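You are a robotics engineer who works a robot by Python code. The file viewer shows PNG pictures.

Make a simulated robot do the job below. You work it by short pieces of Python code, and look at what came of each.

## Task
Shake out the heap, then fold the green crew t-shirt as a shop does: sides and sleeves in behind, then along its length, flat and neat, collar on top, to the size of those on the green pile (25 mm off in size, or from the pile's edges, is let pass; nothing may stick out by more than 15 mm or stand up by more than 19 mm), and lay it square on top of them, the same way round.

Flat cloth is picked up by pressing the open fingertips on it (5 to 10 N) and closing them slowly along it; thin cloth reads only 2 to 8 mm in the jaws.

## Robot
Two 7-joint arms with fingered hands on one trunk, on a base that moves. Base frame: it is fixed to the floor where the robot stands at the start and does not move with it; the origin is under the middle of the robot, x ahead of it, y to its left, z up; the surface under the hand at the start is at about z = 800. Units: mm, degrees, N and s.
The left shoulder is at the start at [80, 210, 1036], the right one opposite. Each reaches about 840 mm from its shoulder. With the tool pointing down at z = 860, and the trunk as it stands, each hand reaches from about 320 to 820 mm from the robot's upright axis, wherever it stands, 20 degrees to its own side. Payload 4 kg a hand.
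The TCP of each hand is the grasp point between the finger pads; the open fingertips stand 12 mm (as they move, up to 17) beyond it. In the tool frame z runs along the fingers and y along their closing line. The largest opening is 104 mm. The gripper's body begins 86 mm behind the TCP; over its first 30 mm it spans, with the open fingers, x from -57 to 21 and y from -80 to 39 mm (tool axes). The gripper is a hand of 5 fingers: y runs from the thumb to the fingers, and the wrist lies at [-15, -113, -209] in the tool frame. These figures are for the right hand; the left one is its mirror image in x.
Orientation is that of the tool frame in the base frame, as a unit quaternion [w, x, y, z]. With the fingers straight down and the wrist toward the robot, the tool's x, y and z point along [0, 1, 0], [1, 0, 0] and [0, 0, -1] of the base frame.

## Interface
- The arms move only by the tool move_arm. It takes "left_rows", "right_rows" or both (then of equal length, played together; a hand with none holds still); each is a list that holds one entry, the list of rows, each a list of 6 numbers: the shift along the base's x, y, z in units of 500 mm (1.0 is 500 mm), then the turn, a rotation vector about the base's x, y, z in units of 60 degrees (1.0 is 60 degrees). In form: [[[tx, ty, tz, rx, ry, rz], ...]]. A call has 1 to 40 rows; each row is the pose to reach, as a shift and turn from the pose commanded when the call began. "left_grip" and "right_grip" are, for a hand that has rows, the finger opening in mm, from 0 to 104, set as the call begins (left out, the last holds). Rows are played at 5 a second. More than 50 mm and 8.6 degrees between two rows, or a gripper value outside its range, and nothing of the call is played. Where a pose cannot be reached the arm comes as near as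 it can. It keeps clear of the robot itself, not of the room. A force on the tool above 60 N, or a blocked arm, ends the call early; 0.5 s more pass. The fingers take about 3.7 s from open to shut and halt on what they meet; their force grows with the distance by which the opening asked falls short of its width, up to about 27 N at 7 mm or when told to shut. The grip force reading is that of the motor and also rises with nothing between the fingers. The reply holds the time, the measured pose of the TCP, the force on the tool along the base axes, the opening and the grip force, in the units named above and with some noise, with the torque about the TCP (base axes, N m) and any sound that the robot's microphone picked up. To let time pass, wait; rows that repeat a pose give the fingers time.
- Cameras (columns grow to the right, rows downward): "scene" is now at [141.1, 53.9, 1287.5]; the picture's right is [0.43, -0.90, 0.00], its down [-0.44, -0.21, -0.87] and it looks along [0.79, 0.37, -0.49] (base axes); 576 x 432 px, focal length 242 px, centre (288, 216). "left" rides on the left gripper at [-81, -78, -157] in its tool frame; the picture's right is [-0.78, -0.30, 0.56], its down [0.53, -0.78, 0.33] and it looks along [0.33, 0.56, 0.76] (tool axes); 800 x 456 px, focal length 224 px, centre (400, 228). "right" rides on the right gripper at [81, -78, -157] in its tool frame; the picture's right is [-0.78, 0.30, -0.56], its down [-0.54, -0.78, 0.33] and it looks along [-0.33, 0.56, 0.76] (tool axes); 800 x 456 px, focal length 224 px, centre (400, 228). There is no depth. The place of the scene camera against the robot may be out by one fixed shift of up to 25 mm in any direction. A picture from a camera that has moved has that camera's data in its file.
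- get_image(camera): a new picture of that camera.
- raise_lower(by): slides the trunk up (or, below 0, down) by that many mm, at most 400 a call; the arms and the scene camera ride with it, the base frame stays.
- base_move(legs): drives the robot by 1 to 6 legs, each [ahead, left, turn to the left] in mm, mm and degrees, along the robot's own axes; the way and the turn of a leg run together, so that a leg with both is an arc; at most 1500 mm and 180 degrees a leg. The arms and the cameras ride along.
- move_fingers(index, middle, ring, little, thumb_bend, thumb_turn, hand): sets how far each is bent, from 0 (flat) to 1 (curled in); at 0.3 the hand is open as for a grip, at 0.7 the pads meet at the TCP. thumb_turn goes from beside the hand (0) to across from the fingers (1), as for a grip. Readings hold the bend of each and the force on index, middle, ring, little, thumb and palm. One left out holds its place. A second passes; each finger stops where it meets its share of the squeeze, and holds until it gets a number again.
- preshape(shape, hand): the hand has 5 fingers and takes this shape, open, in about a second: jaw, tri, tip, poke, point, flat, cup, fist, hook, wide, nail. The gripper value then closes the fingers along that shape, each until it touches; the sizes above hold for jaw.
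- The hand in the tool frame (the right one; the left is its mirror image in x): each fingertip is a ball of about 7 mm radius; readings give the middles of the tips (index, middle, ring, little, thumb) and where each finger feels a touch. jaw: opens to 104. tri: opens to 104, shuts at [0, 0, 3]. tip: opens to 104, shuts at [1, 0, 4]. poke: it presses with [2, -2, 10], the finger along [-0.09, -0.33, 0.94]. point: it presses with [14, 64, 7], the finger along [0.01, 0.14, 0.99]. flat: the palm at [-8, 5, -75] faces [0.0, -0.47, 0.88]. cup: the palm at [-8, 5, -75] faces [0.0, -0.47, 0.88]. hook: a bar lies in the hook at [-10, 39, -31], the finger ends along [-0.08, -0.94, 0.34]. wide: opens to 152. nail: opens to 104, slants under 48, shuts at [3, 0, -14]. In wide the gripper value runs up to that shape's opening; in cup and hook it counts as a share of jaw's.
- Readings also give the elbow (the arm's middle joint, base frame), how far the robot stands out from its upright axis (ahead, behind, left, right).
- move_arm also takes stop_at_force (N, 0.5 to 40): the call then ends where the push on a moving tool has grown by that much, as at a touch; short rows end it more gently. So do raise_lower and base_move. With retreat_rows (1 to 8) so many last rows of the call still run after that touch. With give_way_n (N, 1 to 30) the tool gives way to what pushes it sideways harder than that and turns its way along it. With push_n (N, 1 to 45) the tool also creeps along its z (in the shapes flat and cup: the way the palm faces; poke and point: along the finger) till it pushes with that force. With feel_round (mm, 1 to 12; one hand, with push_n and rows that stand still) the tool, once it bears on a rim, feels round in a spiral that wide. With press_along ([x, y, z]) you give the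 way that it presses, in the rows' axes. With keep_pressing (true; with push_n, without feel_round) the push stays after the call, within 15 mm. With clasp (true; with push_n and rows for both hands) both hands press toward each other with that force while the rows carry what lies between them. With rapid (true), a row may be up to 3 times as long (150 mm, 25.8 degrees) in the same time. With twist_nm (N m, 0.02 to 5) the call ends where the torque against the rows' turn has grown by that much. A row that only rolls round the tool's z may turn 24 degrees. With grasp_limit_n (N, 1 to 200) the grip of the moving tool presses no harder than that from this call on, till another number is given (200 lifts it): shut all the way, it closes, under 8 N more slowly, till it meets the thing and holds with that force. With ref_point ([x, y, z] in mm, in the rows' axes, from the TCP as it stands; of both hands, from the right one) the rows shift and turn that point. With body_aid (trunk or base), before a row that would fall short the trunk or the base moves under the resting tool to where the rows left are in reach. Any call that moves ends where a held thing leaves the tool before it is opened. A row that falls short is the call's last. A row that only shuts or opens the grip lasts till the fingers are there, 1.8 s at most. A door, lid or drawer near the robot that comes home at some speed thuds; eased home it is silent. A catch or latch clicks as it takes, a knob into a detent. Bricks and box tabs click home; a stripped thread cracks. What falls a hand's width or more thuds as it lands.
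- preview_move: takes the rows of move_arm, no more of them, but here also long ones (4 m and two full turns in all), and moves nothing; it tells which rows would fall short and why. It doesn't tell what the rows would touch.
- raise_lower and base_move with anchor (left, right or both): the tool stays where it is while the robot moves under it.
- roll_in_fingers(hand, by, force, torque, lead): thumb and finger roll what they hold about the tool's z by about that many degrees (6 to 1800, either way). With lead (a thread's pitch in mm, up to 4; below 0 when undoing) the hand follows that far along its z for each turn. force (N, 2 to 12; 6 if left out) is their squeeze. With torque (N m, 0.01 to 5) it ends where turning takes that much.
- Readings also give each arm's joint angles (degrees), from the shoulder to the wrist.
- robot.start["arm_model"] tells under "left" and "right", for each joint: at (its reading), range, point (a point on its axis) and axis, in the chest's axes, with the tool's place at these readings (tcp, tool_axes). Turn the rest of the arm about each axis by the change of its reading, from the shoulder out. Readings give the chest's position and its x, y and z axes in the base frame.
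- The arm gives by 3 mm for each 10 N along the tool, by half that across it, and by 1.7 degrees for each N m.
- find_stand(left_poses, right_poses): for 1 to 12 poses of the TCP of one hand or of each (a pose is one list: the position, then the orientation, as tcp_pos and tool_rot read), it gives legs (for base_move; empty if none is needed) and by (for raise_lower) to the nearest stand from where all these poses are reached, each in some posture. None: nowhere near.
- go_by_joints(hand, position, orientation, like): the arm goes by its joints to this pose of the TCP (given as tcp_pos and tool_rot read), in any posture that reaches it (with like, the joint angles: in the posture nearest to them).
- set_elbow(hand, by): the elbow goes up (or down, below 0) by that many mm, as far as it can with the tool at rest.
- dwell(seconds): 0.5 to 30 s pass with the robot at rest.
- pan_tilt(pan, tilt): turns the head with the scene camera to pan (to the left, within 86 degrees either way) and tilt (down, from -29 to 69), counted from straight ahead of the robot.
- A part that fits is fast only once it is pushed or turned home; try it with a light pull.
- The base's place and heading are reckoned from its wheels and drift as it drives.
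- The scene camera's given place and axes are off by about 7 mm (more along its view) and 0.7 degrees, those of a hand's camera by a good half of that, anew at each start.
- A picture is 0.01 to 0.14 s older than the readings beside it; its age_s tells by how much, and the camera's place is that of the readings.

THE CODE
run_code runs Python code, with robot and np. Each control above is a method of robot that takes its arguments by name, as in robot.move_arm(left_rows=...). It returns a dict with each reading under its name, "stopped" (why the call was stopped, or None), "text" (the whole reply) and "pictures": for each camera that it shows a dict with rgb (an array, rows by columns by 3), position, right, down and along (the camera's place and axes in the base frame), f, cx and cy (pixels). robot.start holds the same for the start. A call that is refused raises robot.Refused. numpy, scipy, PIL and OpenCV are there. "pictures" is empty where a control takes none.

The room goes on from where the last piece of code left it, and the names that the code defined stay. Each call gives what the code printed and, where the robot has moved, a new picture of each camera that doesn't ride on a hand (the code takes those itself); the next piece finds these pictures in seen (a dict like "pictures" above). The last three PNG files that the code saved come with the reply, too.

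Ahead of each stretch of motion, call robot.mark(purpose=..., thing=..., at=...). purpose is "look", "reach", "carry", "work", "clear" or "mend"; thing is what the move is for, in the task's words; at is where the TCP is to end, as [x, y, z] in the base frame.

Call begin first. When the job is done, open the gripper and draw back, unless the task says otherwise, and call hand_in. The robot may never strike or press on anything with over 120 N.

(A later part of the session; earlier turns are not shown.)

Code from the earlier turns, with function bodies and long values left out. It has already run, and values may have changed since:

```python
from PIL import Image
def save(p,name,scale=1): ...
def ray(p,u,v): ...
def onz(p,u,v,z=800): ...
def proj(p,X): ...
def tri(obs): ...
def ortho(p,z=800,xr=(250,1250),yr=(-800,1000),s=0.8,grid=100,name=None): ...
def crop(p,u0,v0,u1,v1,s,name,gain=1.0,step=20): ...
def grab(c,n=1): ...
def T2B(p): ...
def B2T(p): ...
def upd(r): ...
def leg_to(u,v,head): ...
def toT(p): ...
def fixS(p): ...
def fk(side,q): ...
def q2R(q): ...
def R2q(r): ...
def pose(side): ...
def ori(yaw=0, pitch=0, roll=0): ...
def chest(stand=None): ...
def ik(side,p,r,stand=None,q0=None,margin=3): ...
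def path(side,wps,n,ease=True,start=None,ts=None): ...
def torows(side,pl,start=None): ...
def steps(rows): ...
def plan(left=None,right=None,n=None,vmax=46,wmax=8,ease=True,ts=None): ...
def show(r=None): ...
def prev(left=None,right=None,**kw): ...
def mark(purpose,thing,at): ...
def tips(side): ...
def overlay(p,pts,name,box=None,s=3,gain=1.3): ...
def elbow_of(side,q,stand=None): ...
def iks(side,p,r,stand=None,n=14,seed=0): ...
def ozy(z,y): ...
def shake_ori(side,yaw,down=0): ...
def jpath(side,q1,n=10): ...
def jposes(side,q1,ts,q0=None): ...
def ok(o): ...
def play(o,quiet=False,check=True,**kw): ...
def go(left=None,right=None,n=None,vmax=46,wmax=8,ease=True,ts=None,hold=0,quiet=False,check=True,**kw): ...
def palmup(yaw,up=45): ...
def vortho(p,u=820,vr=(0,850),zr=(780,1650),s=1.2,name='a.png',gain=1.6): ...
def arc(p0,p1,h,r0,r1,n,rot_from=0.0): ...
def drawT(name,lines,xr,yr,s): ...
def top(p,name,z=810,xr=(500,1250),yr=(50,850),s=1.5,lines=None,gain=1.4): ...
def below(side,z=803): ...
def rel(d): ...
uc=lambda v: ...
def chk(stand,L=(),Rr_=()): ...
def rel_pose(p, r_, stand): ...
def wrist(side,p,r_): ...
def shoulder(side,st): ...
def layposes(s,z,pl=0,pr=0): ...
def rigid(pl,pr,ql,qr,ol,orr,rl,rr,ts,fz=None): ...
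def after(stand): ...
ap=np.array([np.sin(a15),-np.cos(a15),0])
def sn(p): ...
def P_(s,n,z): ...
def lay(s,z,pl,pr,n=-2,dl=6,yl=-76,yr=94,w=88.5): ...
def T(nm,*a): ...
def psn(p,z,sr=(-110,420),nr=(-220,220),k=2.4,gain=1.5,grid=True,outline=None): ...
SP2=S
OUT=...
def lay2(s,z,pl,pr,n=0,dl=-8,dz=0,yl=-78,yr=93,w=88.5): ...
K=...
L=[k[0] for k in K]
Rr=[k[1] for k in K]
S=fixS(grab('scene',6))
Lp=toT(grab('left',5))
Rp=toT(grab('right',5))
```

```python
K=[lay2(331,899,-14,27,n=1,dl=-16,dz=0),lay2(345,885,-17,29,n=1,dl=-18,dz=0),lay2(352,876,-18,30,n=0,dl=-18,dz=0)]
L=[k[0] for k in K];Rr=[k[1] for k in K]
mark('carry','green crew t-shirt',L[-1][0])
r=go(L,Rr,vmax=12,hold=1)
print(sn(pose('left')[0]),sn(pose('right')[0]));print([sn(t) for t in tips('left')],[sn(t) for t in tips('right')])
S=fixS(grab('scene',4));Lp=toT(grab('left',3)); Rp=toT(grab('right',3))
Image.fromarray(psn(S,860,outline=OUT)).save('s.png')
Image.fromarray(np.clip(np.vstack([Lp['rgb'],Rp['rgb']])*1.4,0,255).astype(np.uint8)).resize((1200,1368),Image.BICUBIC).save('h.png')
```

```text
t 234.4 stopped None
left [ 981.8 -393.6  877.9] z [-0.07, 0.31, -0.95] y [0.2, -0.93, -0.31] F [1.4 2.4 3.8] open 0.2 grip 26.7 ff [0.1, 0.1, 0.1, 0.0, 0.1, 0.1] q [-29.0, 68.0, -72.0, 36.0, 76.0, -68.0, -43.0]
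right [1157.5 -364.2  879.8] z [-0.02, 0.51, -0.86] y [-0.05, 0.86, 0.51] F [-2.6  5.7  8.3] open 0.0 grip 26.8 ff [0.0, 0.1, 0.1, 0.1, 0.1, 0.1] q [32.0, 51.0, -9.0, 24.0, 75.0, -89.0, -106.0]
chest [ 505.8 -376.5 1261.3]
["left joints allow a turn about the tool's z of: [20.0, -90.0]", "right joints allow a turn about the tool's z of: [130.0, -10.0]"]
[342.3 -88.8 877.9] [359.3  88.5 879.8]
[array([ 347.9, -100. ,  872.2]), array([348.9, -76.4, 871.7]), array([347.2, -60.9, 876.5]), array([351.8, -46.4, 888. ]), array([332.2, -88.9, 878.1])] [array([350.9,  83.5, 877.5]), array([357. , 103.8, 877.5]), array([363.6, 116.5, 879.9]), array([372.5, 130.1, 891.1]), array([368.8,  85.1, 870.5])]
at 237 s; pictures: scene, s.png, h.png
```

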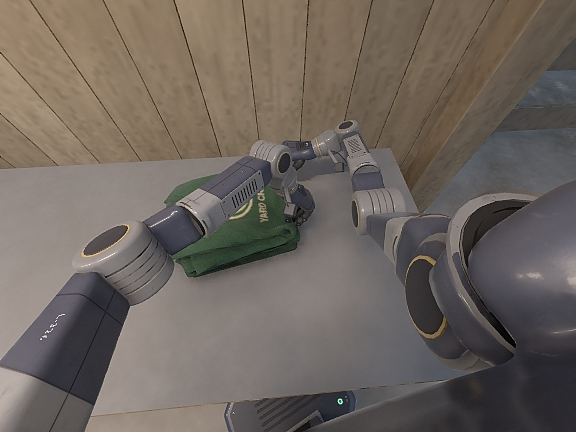

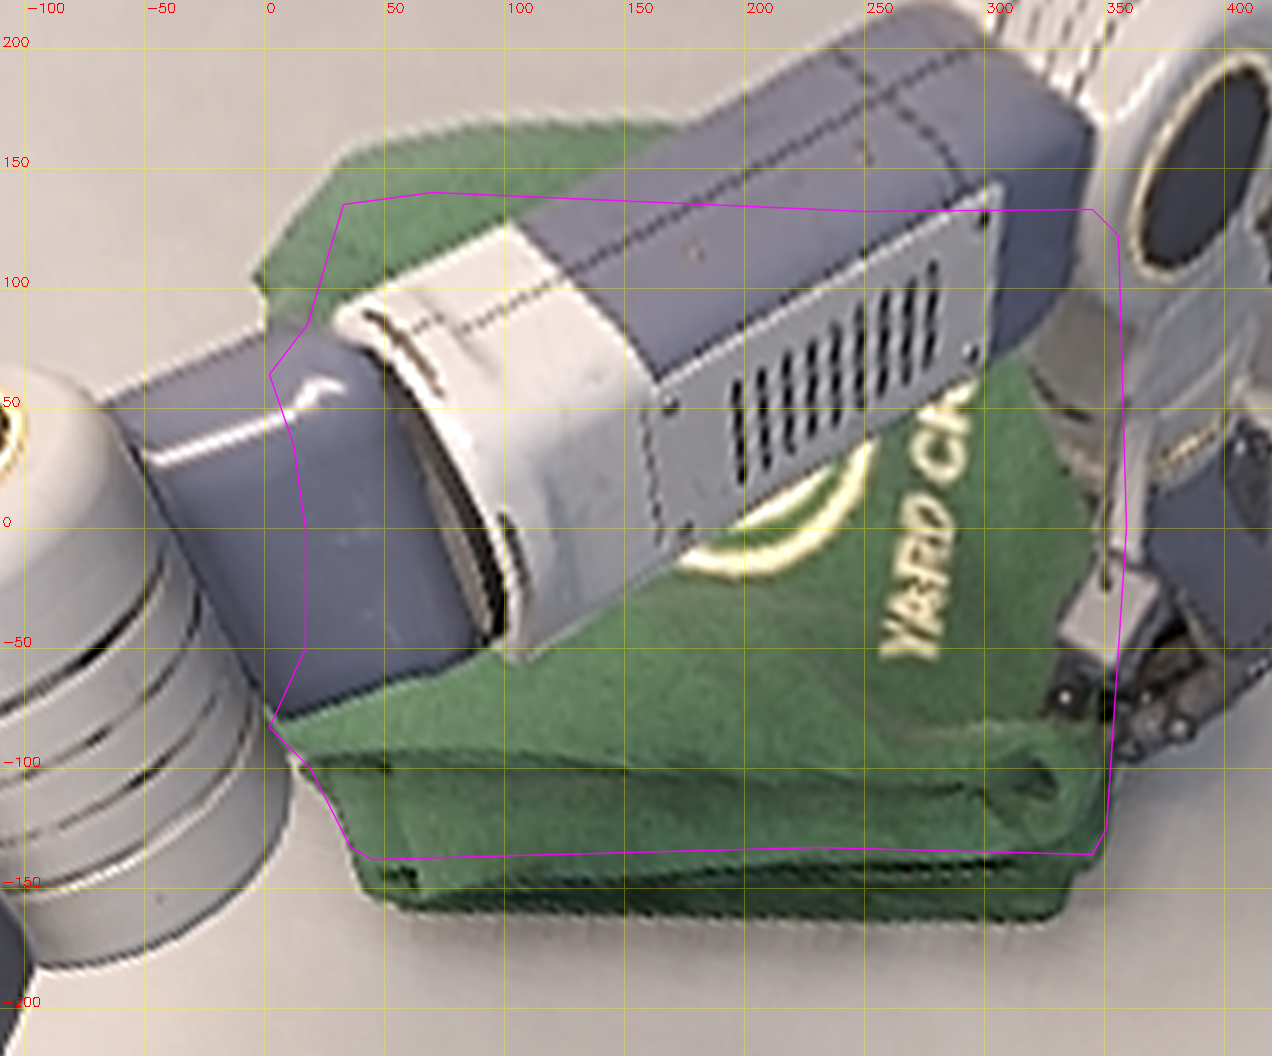

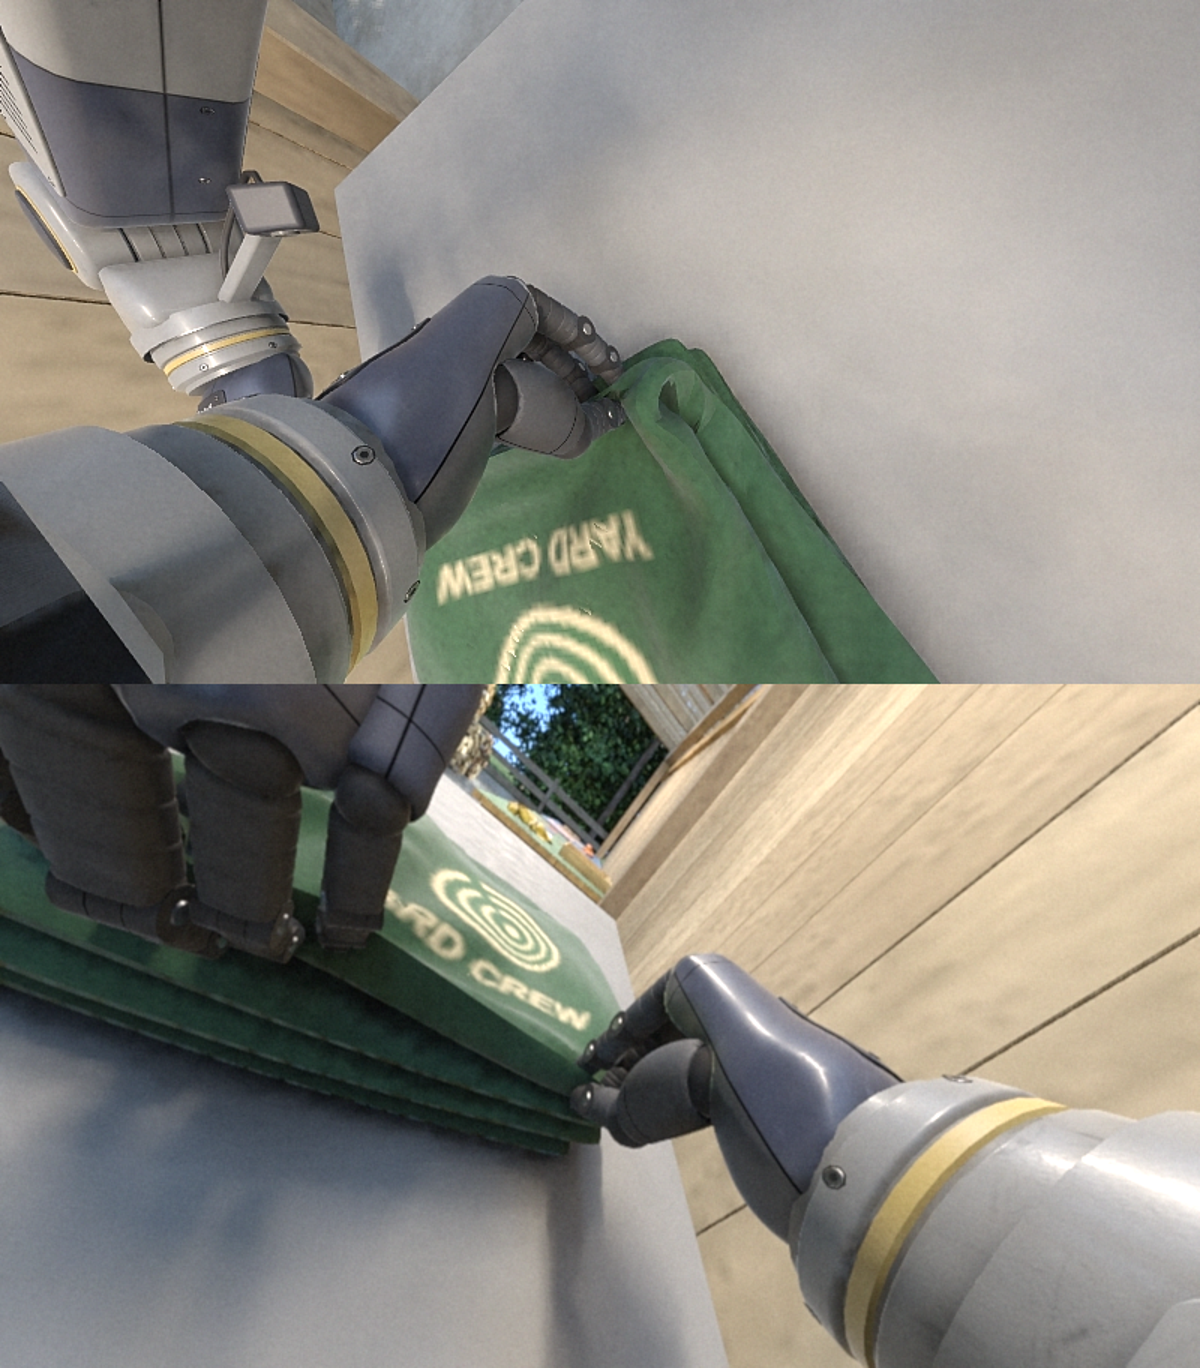

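```python
def lift_outline(OUT,cam,z0,zf):
    o=[]
    for s,n in OUT:
        z=zf(s);k=(cam[2]-z)/(cam[2]-z0);o.append((cam[0]+(s-cam[0])*k,cam[1]+(n-cam[1])*k))
    return o
zf=lambda s: np.interp(s,[0,40,110,400],[850,852,859,860])
OUT2=lift_outline(OUT,sn(SP2['position']),849,zf);print(np.round(OUT2).tolist())
S=fixS(grab('scene',4));Lp=toT(grab('left',5)); Rp=toT(grab('right',5))
Image.fromarray(psn(Lp,872,outline=OUT2,gain=1.8,sr=(150,420),k=2.6)).save('h.png')
Image.fromarray(psn(Rp,872,outline=OUT2,gain=1.6)).save('o.png')
crop(Rp,200,110,440,330,5,'s.png',1.9,20)
print(sn(Lp['position']),sn(Rp['position']))
```

```text
[[2.0, -84.0], [18.0, -51.0], [18.0, -1.0], [13.0, 34.0], [2.0, 63.0], [19.0, 83.0], [34.0, 133.0], [72.0, 135.0], [250.0, 123.0], [343.0, 123.0], [354.0, 113.0], [357.0, -7.0], [349.0, -130.0], [343.0, -141.0], [230.0, -138.0], [46.0, -140.0], [37.0, -134.0], [20.0, -101.0]]
[ 314.1 -168.6 1050.8] [486.9 -22.  975.5]
at 238 s; pictures: h.png, o.png, s.png
```

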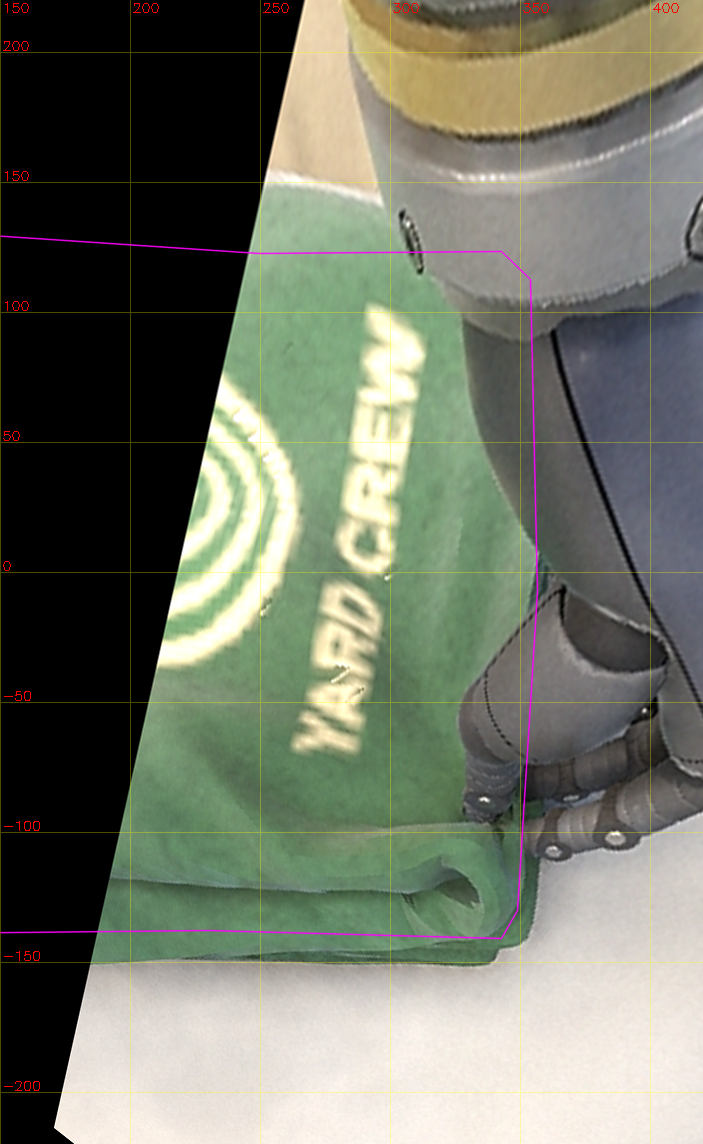

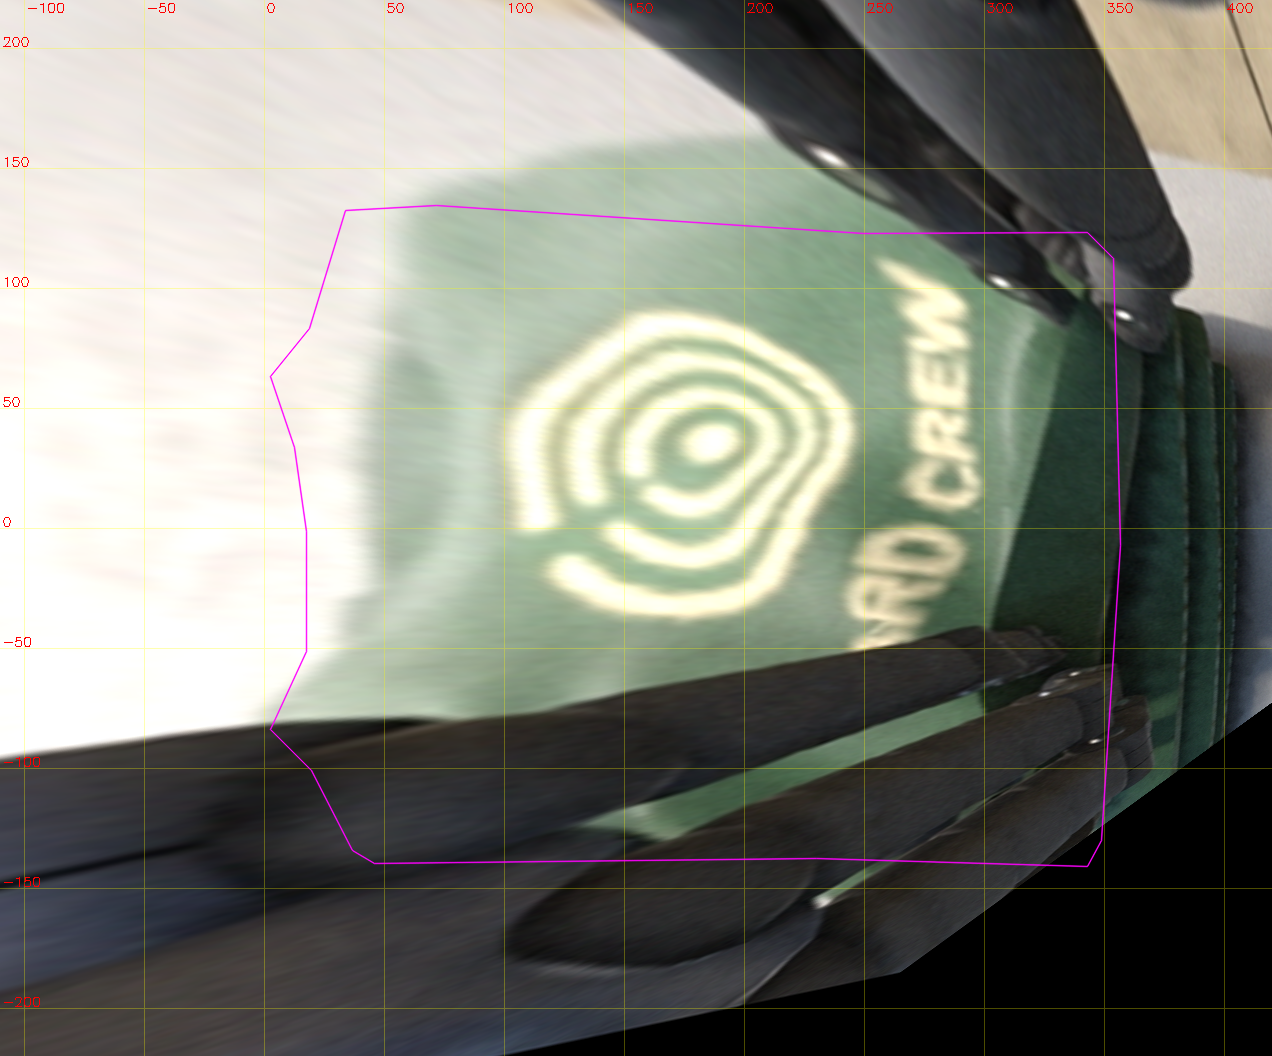

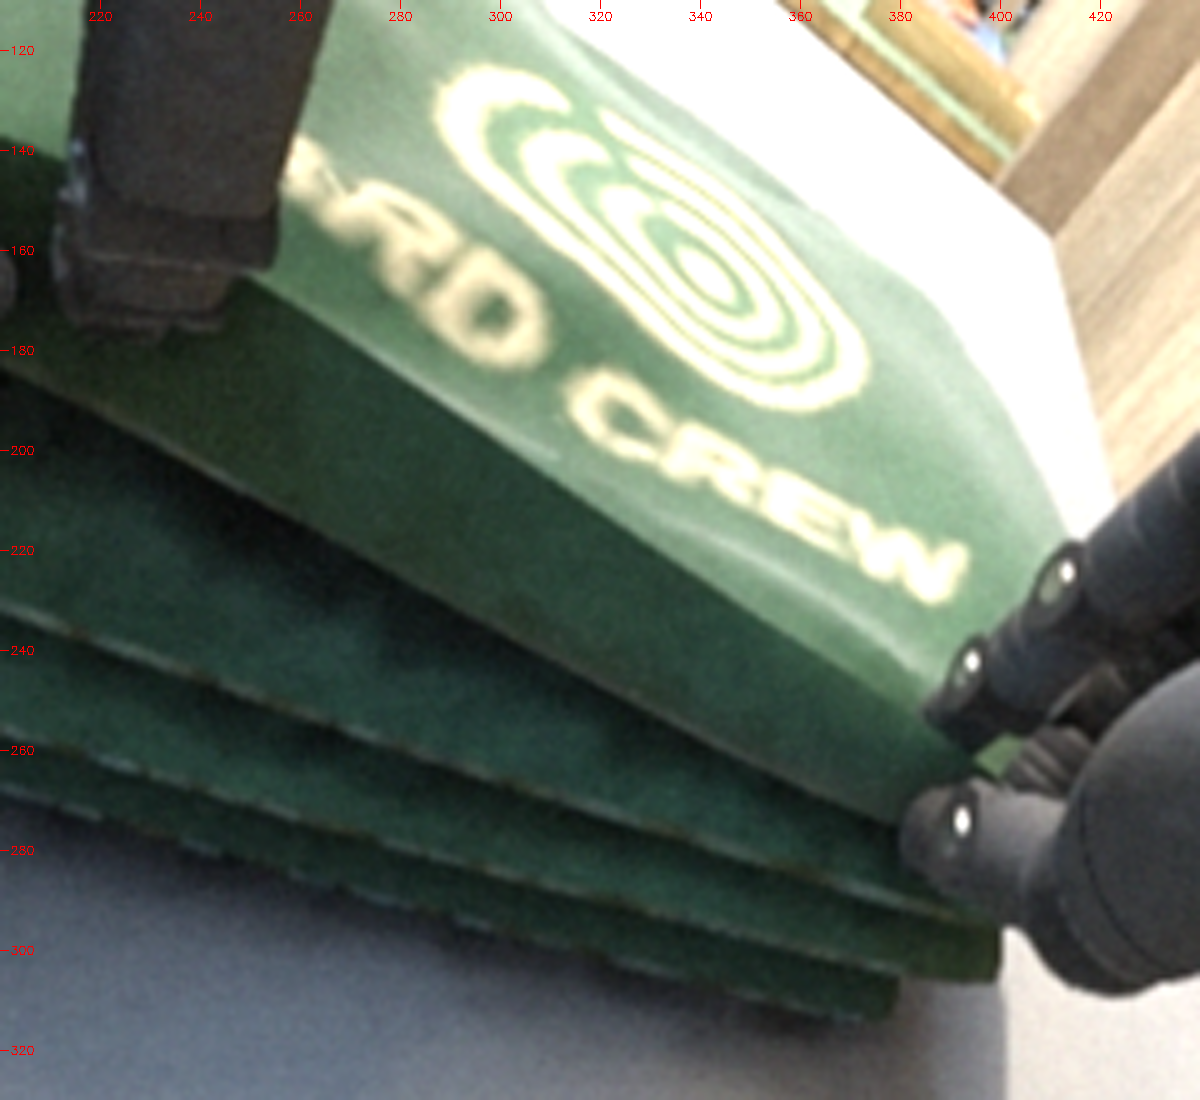

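```python
p0,r0=pose('left');print(sn(p0))
W1=[(p0+ap*6+[0,0,3],None),(p0+ap*13+[0,0,7],None)]
o1=plan(left=W1,n=5)
W2=[(P_(372,-92,915),ori(-76,-14)),(P_(310,-110,965),ori(-58,-4)),(P_(160,-125,975),ori(-20,4)),(P_(30,-112,945),ori(12,6))]
chk(None,W2,[])
rows=path('left',W1,5,ease=False)+path('left',W2,17,start=(W1[-1][0],r0))
o=dict(left_rows=[torows('left',rows)]);print(steps(o['left_rows'][0]),ok(o))
```

```text
[342.3 -88.8 877.9]
   left [ 986.4 -423.1  915. ] err 0.0 [-34.0, 63.0, -44.0, 39.0, 54.0, -76.0, -43.0] elbow [ 747.9 -181.5 1114.7]
   left [ 953.  -367.9  965. ] err 0.0 [-17.0, 48.0, -41.0, 75.0, 44.0, -82.0, -21.0] elbow [ 697.6 -112.2 1051.6]
   left [ 899.7 -226.9  975. ] err 0.0 [-1.0, 22.0, -33.0, 110.0, 18.0, -87.0, -4.0] elbow [ 568.5 -105.   976.9]
   left [878.6 -98.  945. ] err 0.0 [8.0, 8.0, -26.0, 115.0, -0.0, -80.0, 5.0] elbow [ 502.9 -133.7  962.4]
(np.float64(29.672406354016342), np.float64(6.410042753818113)) (True, 'every row is in reach')
at 238 s; pictures: scene
```

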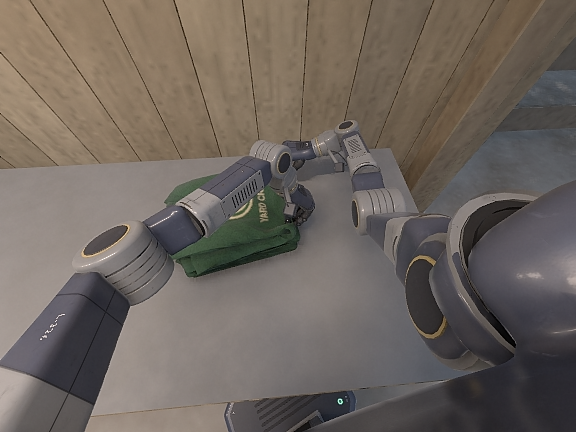

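```python
W2=[(P_(372,-92,915),ori(-76,-14)),(P_(310,-108,962),ori(-60,-4)),(P_(160,-118,972),ori(-30,2)),(P_(15,-105,940),ori(-8,4))]
mark('clear','green crew t-shirt (fold end)',W1[-1][0])
r=play(dict(left_rows=[torows('left',path('left',W1,5,ease=False))]),left_grip=30,quiet=True)
mark('reach','green crew t-shirt (near shoulder)',W2[-1][0])
r=go(left=W2,vmax=36)
S=fixS(grab('scene',5));Lp=toT(grab('left',3)); Rp=toT(grab('right',3))
Image.fromarray(psn(S,870,outline=OUT2)).save('s.png')
Image.fromarray(np.clip(np.vstack([Lp['rgb'],Rp['rgb']])*1.4,0,255).astype(np.uint8)).resize((1200,1368),Image.BICUBIC).save('h.png')
```

```text
t 244.9 stopped None
left [881.1 -82.3 940. ] z [0.07, -0.01, -1.0] y [0.99, -0.13, 0.07] F [ 0.8 -0.5 -1.1] open 31.1 grip 0.0 ff [0.0, 0.0, 0.0, 0.0, 0.0, 0.0] q [58.0, 46.0, -89.0, 110.0, 39.0, -65.0, 14.0]
right [1158.  -364.6  880.2] z [-0.02, 0.51, -0.86] y [-0.05, 0.86, 0.51] F [-1.4  3.7  7.8] open 0.0 grip 26.9 ff [0.0, 0.0, 0.0, 0.1, 0.0, 0.0] q [32.0, 52.0, -9.0, 24.0, 75.0, -89.0, -106.0]
chest [ 505.3 -376.  1261.8]
["left joints allow a turn about the tool's z of: [190.0, -80.0]"]
at 245 s; pictures: scene, s.png, h.png
```

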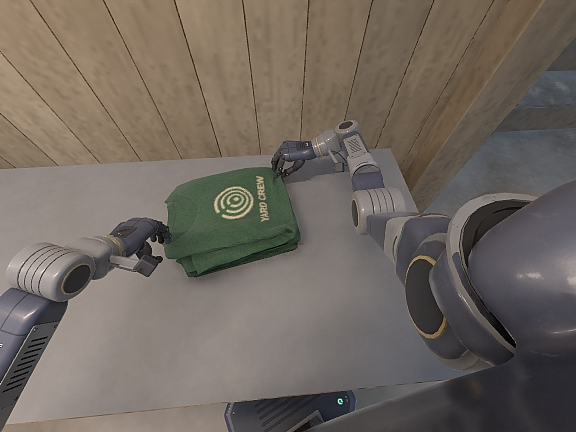

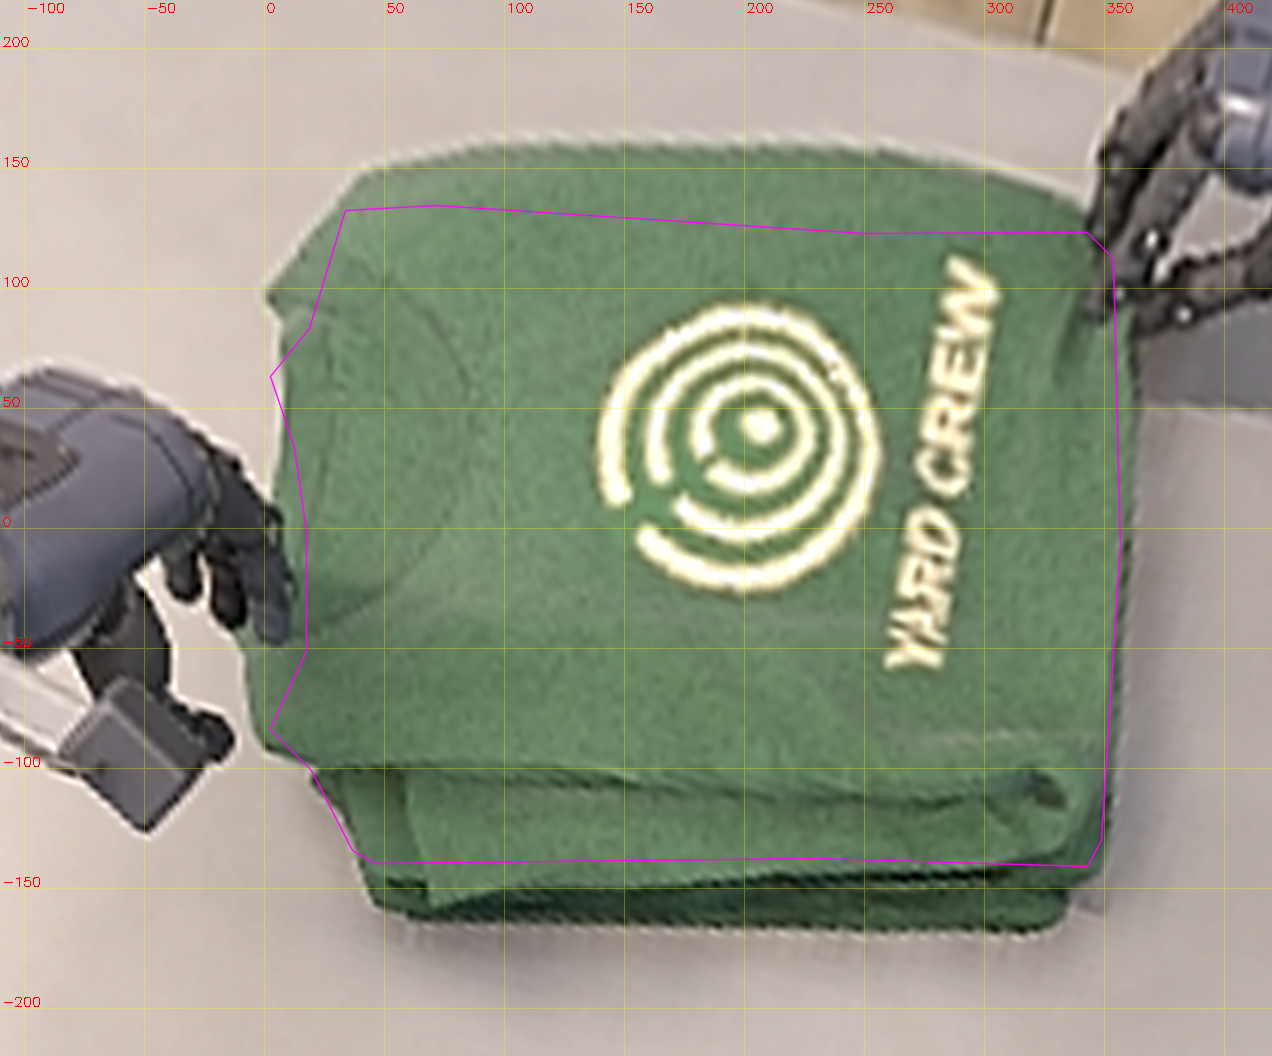

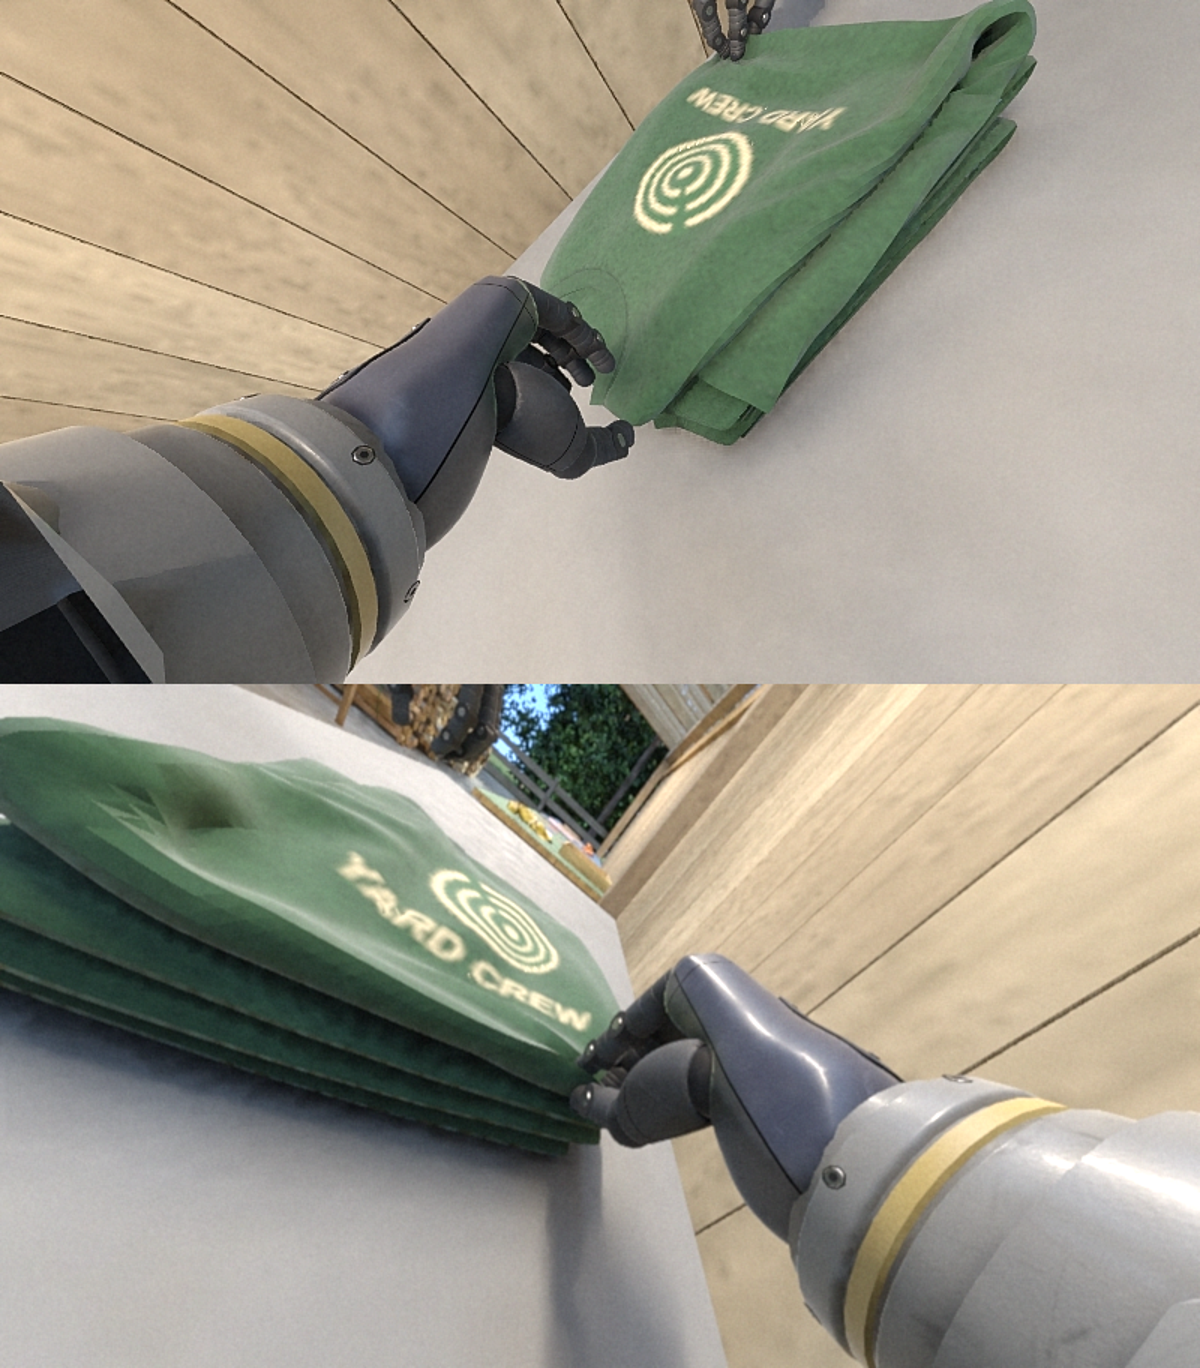

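```python
S=fixS(grab('scene',6));Lp=toT(grab('left',6)); Rp=toT(grab('right',5))
SP4,LP4,RP4=S,Lp,Rp
crop(S,150,160,310,285,8,'s.png',1.6,10)
crop(Lp,345,150,565,320,6,'h.png',1.6,10)
crop(Lp,450,0,710,180,5,'o.png',1.6,10)
print(sn(Lp['position']))
```

```text
[  56.3 -218.2 1090.5]
at 245 s; pictures: s.png, h.png, o.png
```

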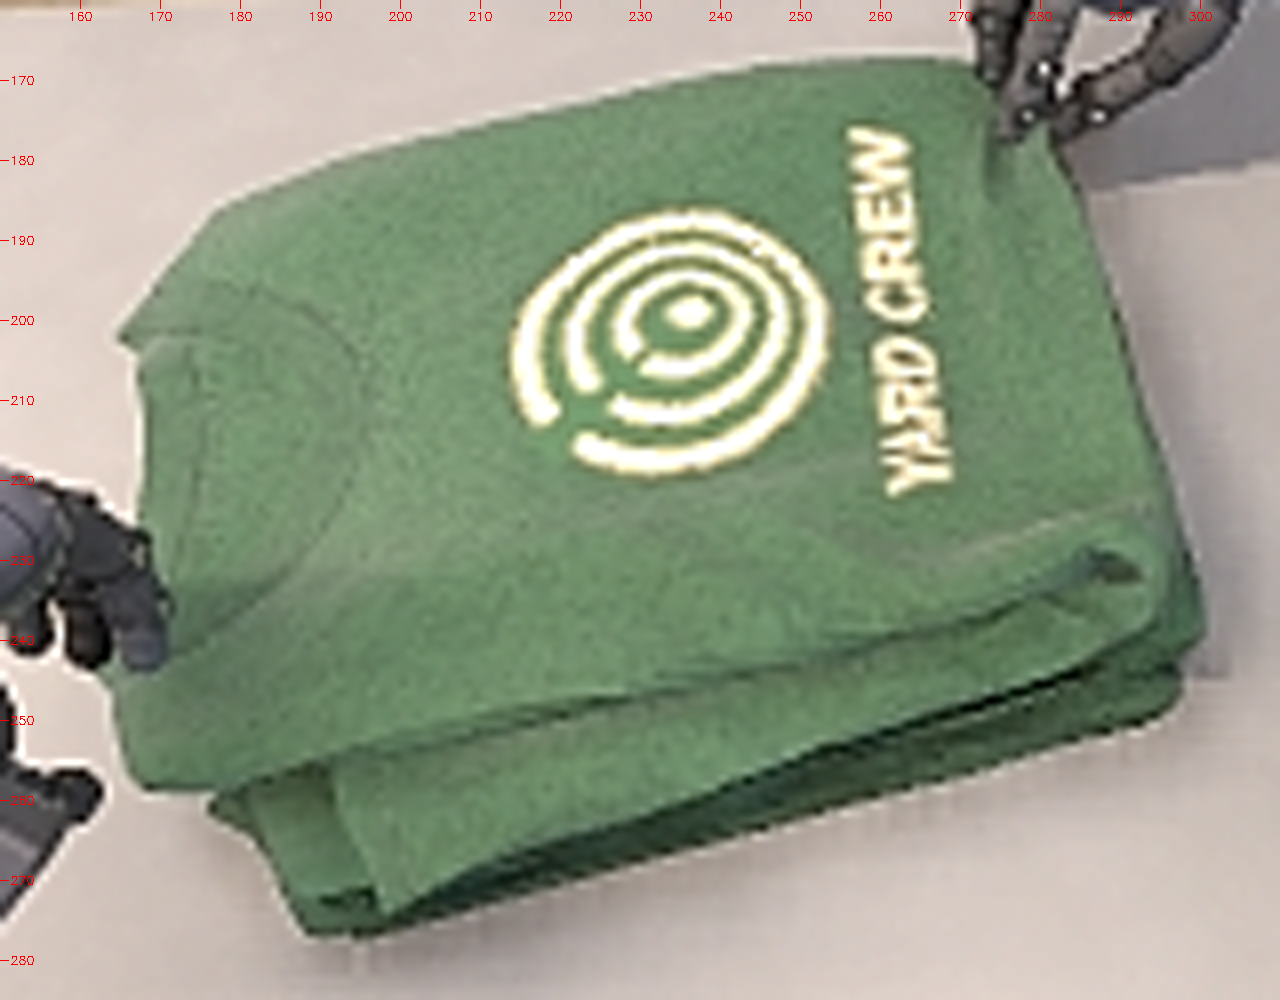

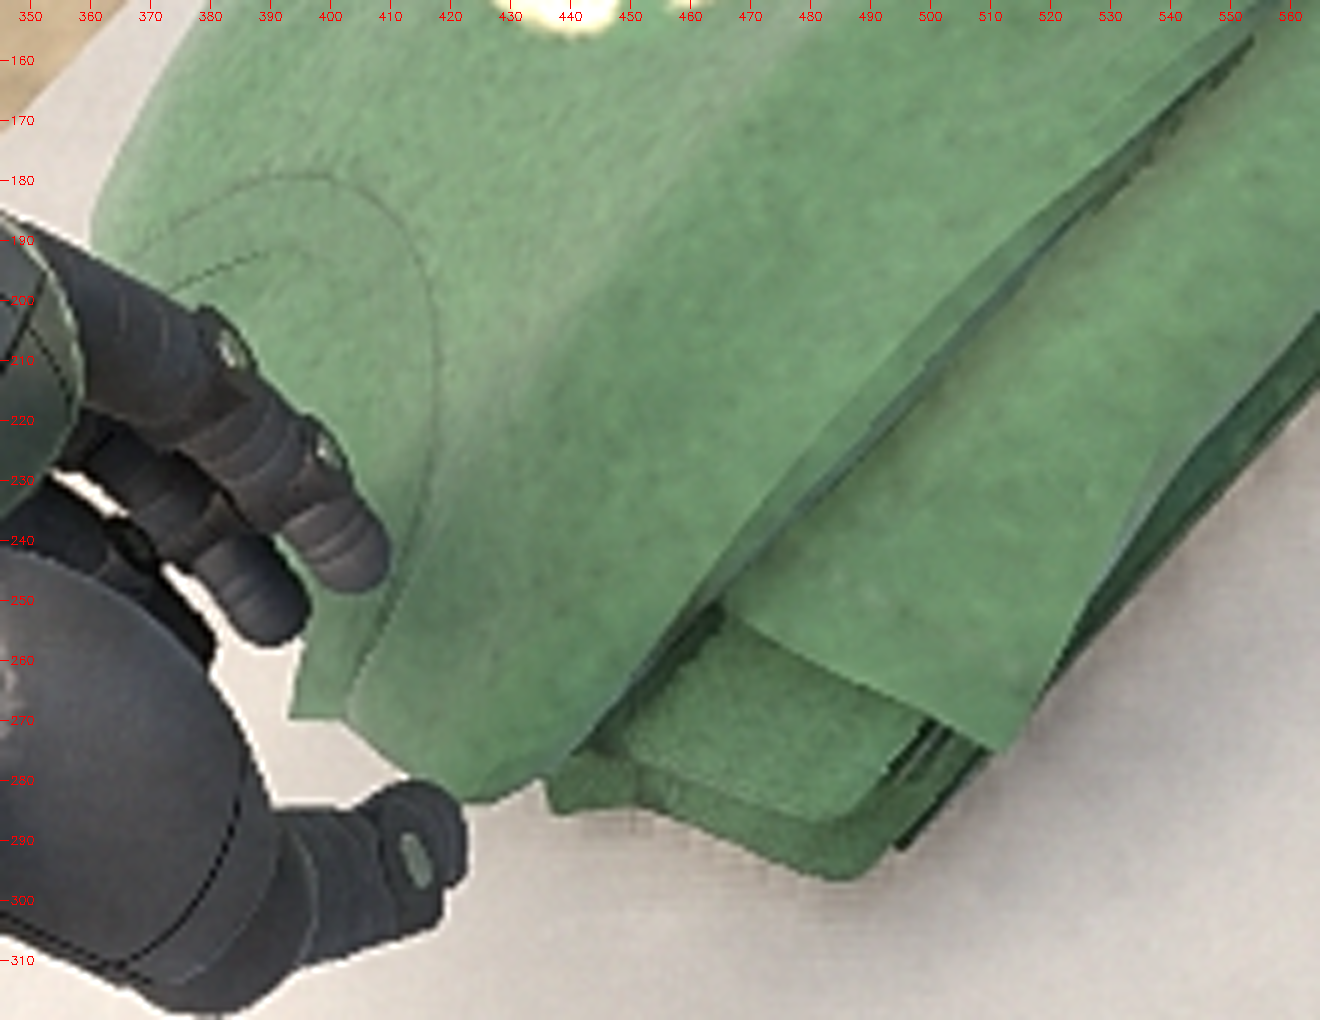

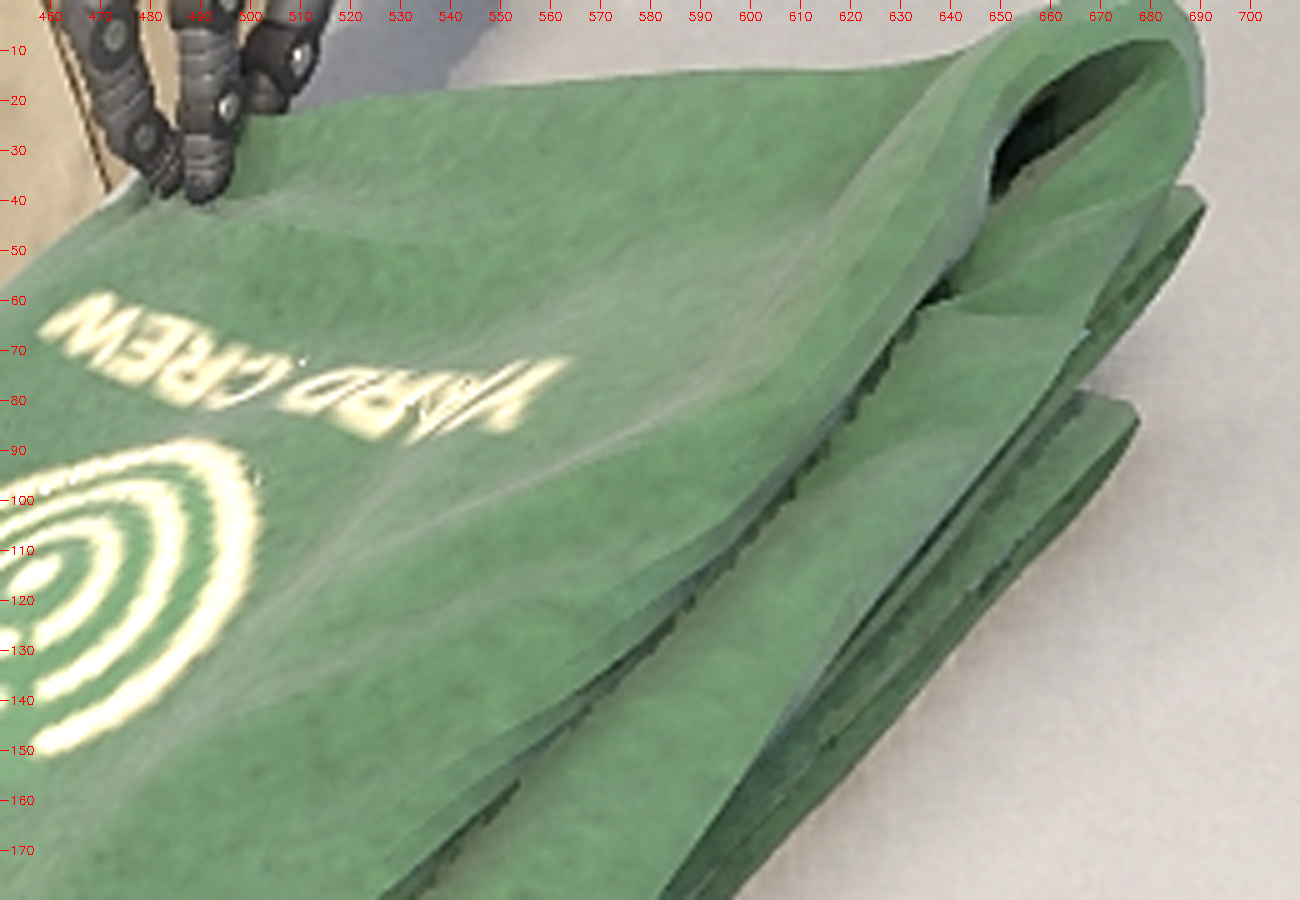

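```python
T('shoulder near',(S,167,258.5),(Lp,425,284))
T('hem corner',(S,197.5,274.3),(Lp,512,275.5))
T('hem end at front edge',(S,191.5,255),(Lp,465.5,251))
T('pile shoulder',(S,189,272.5),(Lp,484,286.5))
T('pile low shoulder',(S,189,277),(Lp,485.5,296.5))
T('dot SL',(S,236,199),(Lp,456.5,115));T('dot SR',(S,236,199),(Rp,341.5,165.5));T('dot LR',(Lp,456.5,115),(Rp,341.5,165.5))
T('Yfoot',(S,269,219),(Lp,564,72));T('Yfoot LR',(Lp,564,72),(Rp,229,130))
T('loop hole top',(S,288,229),(Lp,672,9));T('loop hole end',(S,292.5,232),(Lp,685,9))
T('pile fold corner',(S,300,240),(Lp,691,41))
T('collar low',(S,196.5,209),(Lp,403,180.5))
for nm,(u,v,z) in dict(necknear=(393.5,269.5,850),seam=(403,270,852),sh=(425,284,852)).items(): print(nm,sn(onz(Lp,u,v,z)))
Image.fromarray(psn(Lp,860,outline=OUT2,gain=1.6)).save('o.png')
crop(Rp,0,0,330,240,4,'h.png',1.6,20)
```

```text
shoulder near [  17.6 -119.6  923.2] [1.9 1.9]
hem corner [  69.4 -157.   876.5] [1.2 1.2]
hem end at front edge [  62.3 -107.7  883.3] [2.4 2.4]
pile shoulder [  45.7 -140.1  863.3] [1. 1.]
pile low shoulder [  36.8 -139.3  836. ] [1.9 1.9]
dot SL [206.2  36.1 879.8] [1.8 1.8]
dot SR [205.7  34.1 880.3] [2.9 2.9]
dot LR [206.   32.4 879.4] [1.1 1.1]
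Yfoot [280.7 -61.2 879.5] [2.3 2.3]
Yfoot LR [279.8 -65.2 879.5] [1.1 1.1]
loop hole top [ 317.7 -121.7  903.4] [3.3 3.3]
loop hole end [ 328.1 -127.4  893.8] [1.8 1.8]
pile fold corner [ 348.7 -133.3  848.5] [0.1 0.1]
collar low [ 89.2  38.  879.7] [0.4 0.4]
necknear [-17.3 -28.6 850. ]
seam [ -7.1 -43.2 852. ]
sh [  1.9 -81.7 852. ]
at 245 s; pictures: o.png, h.png
```

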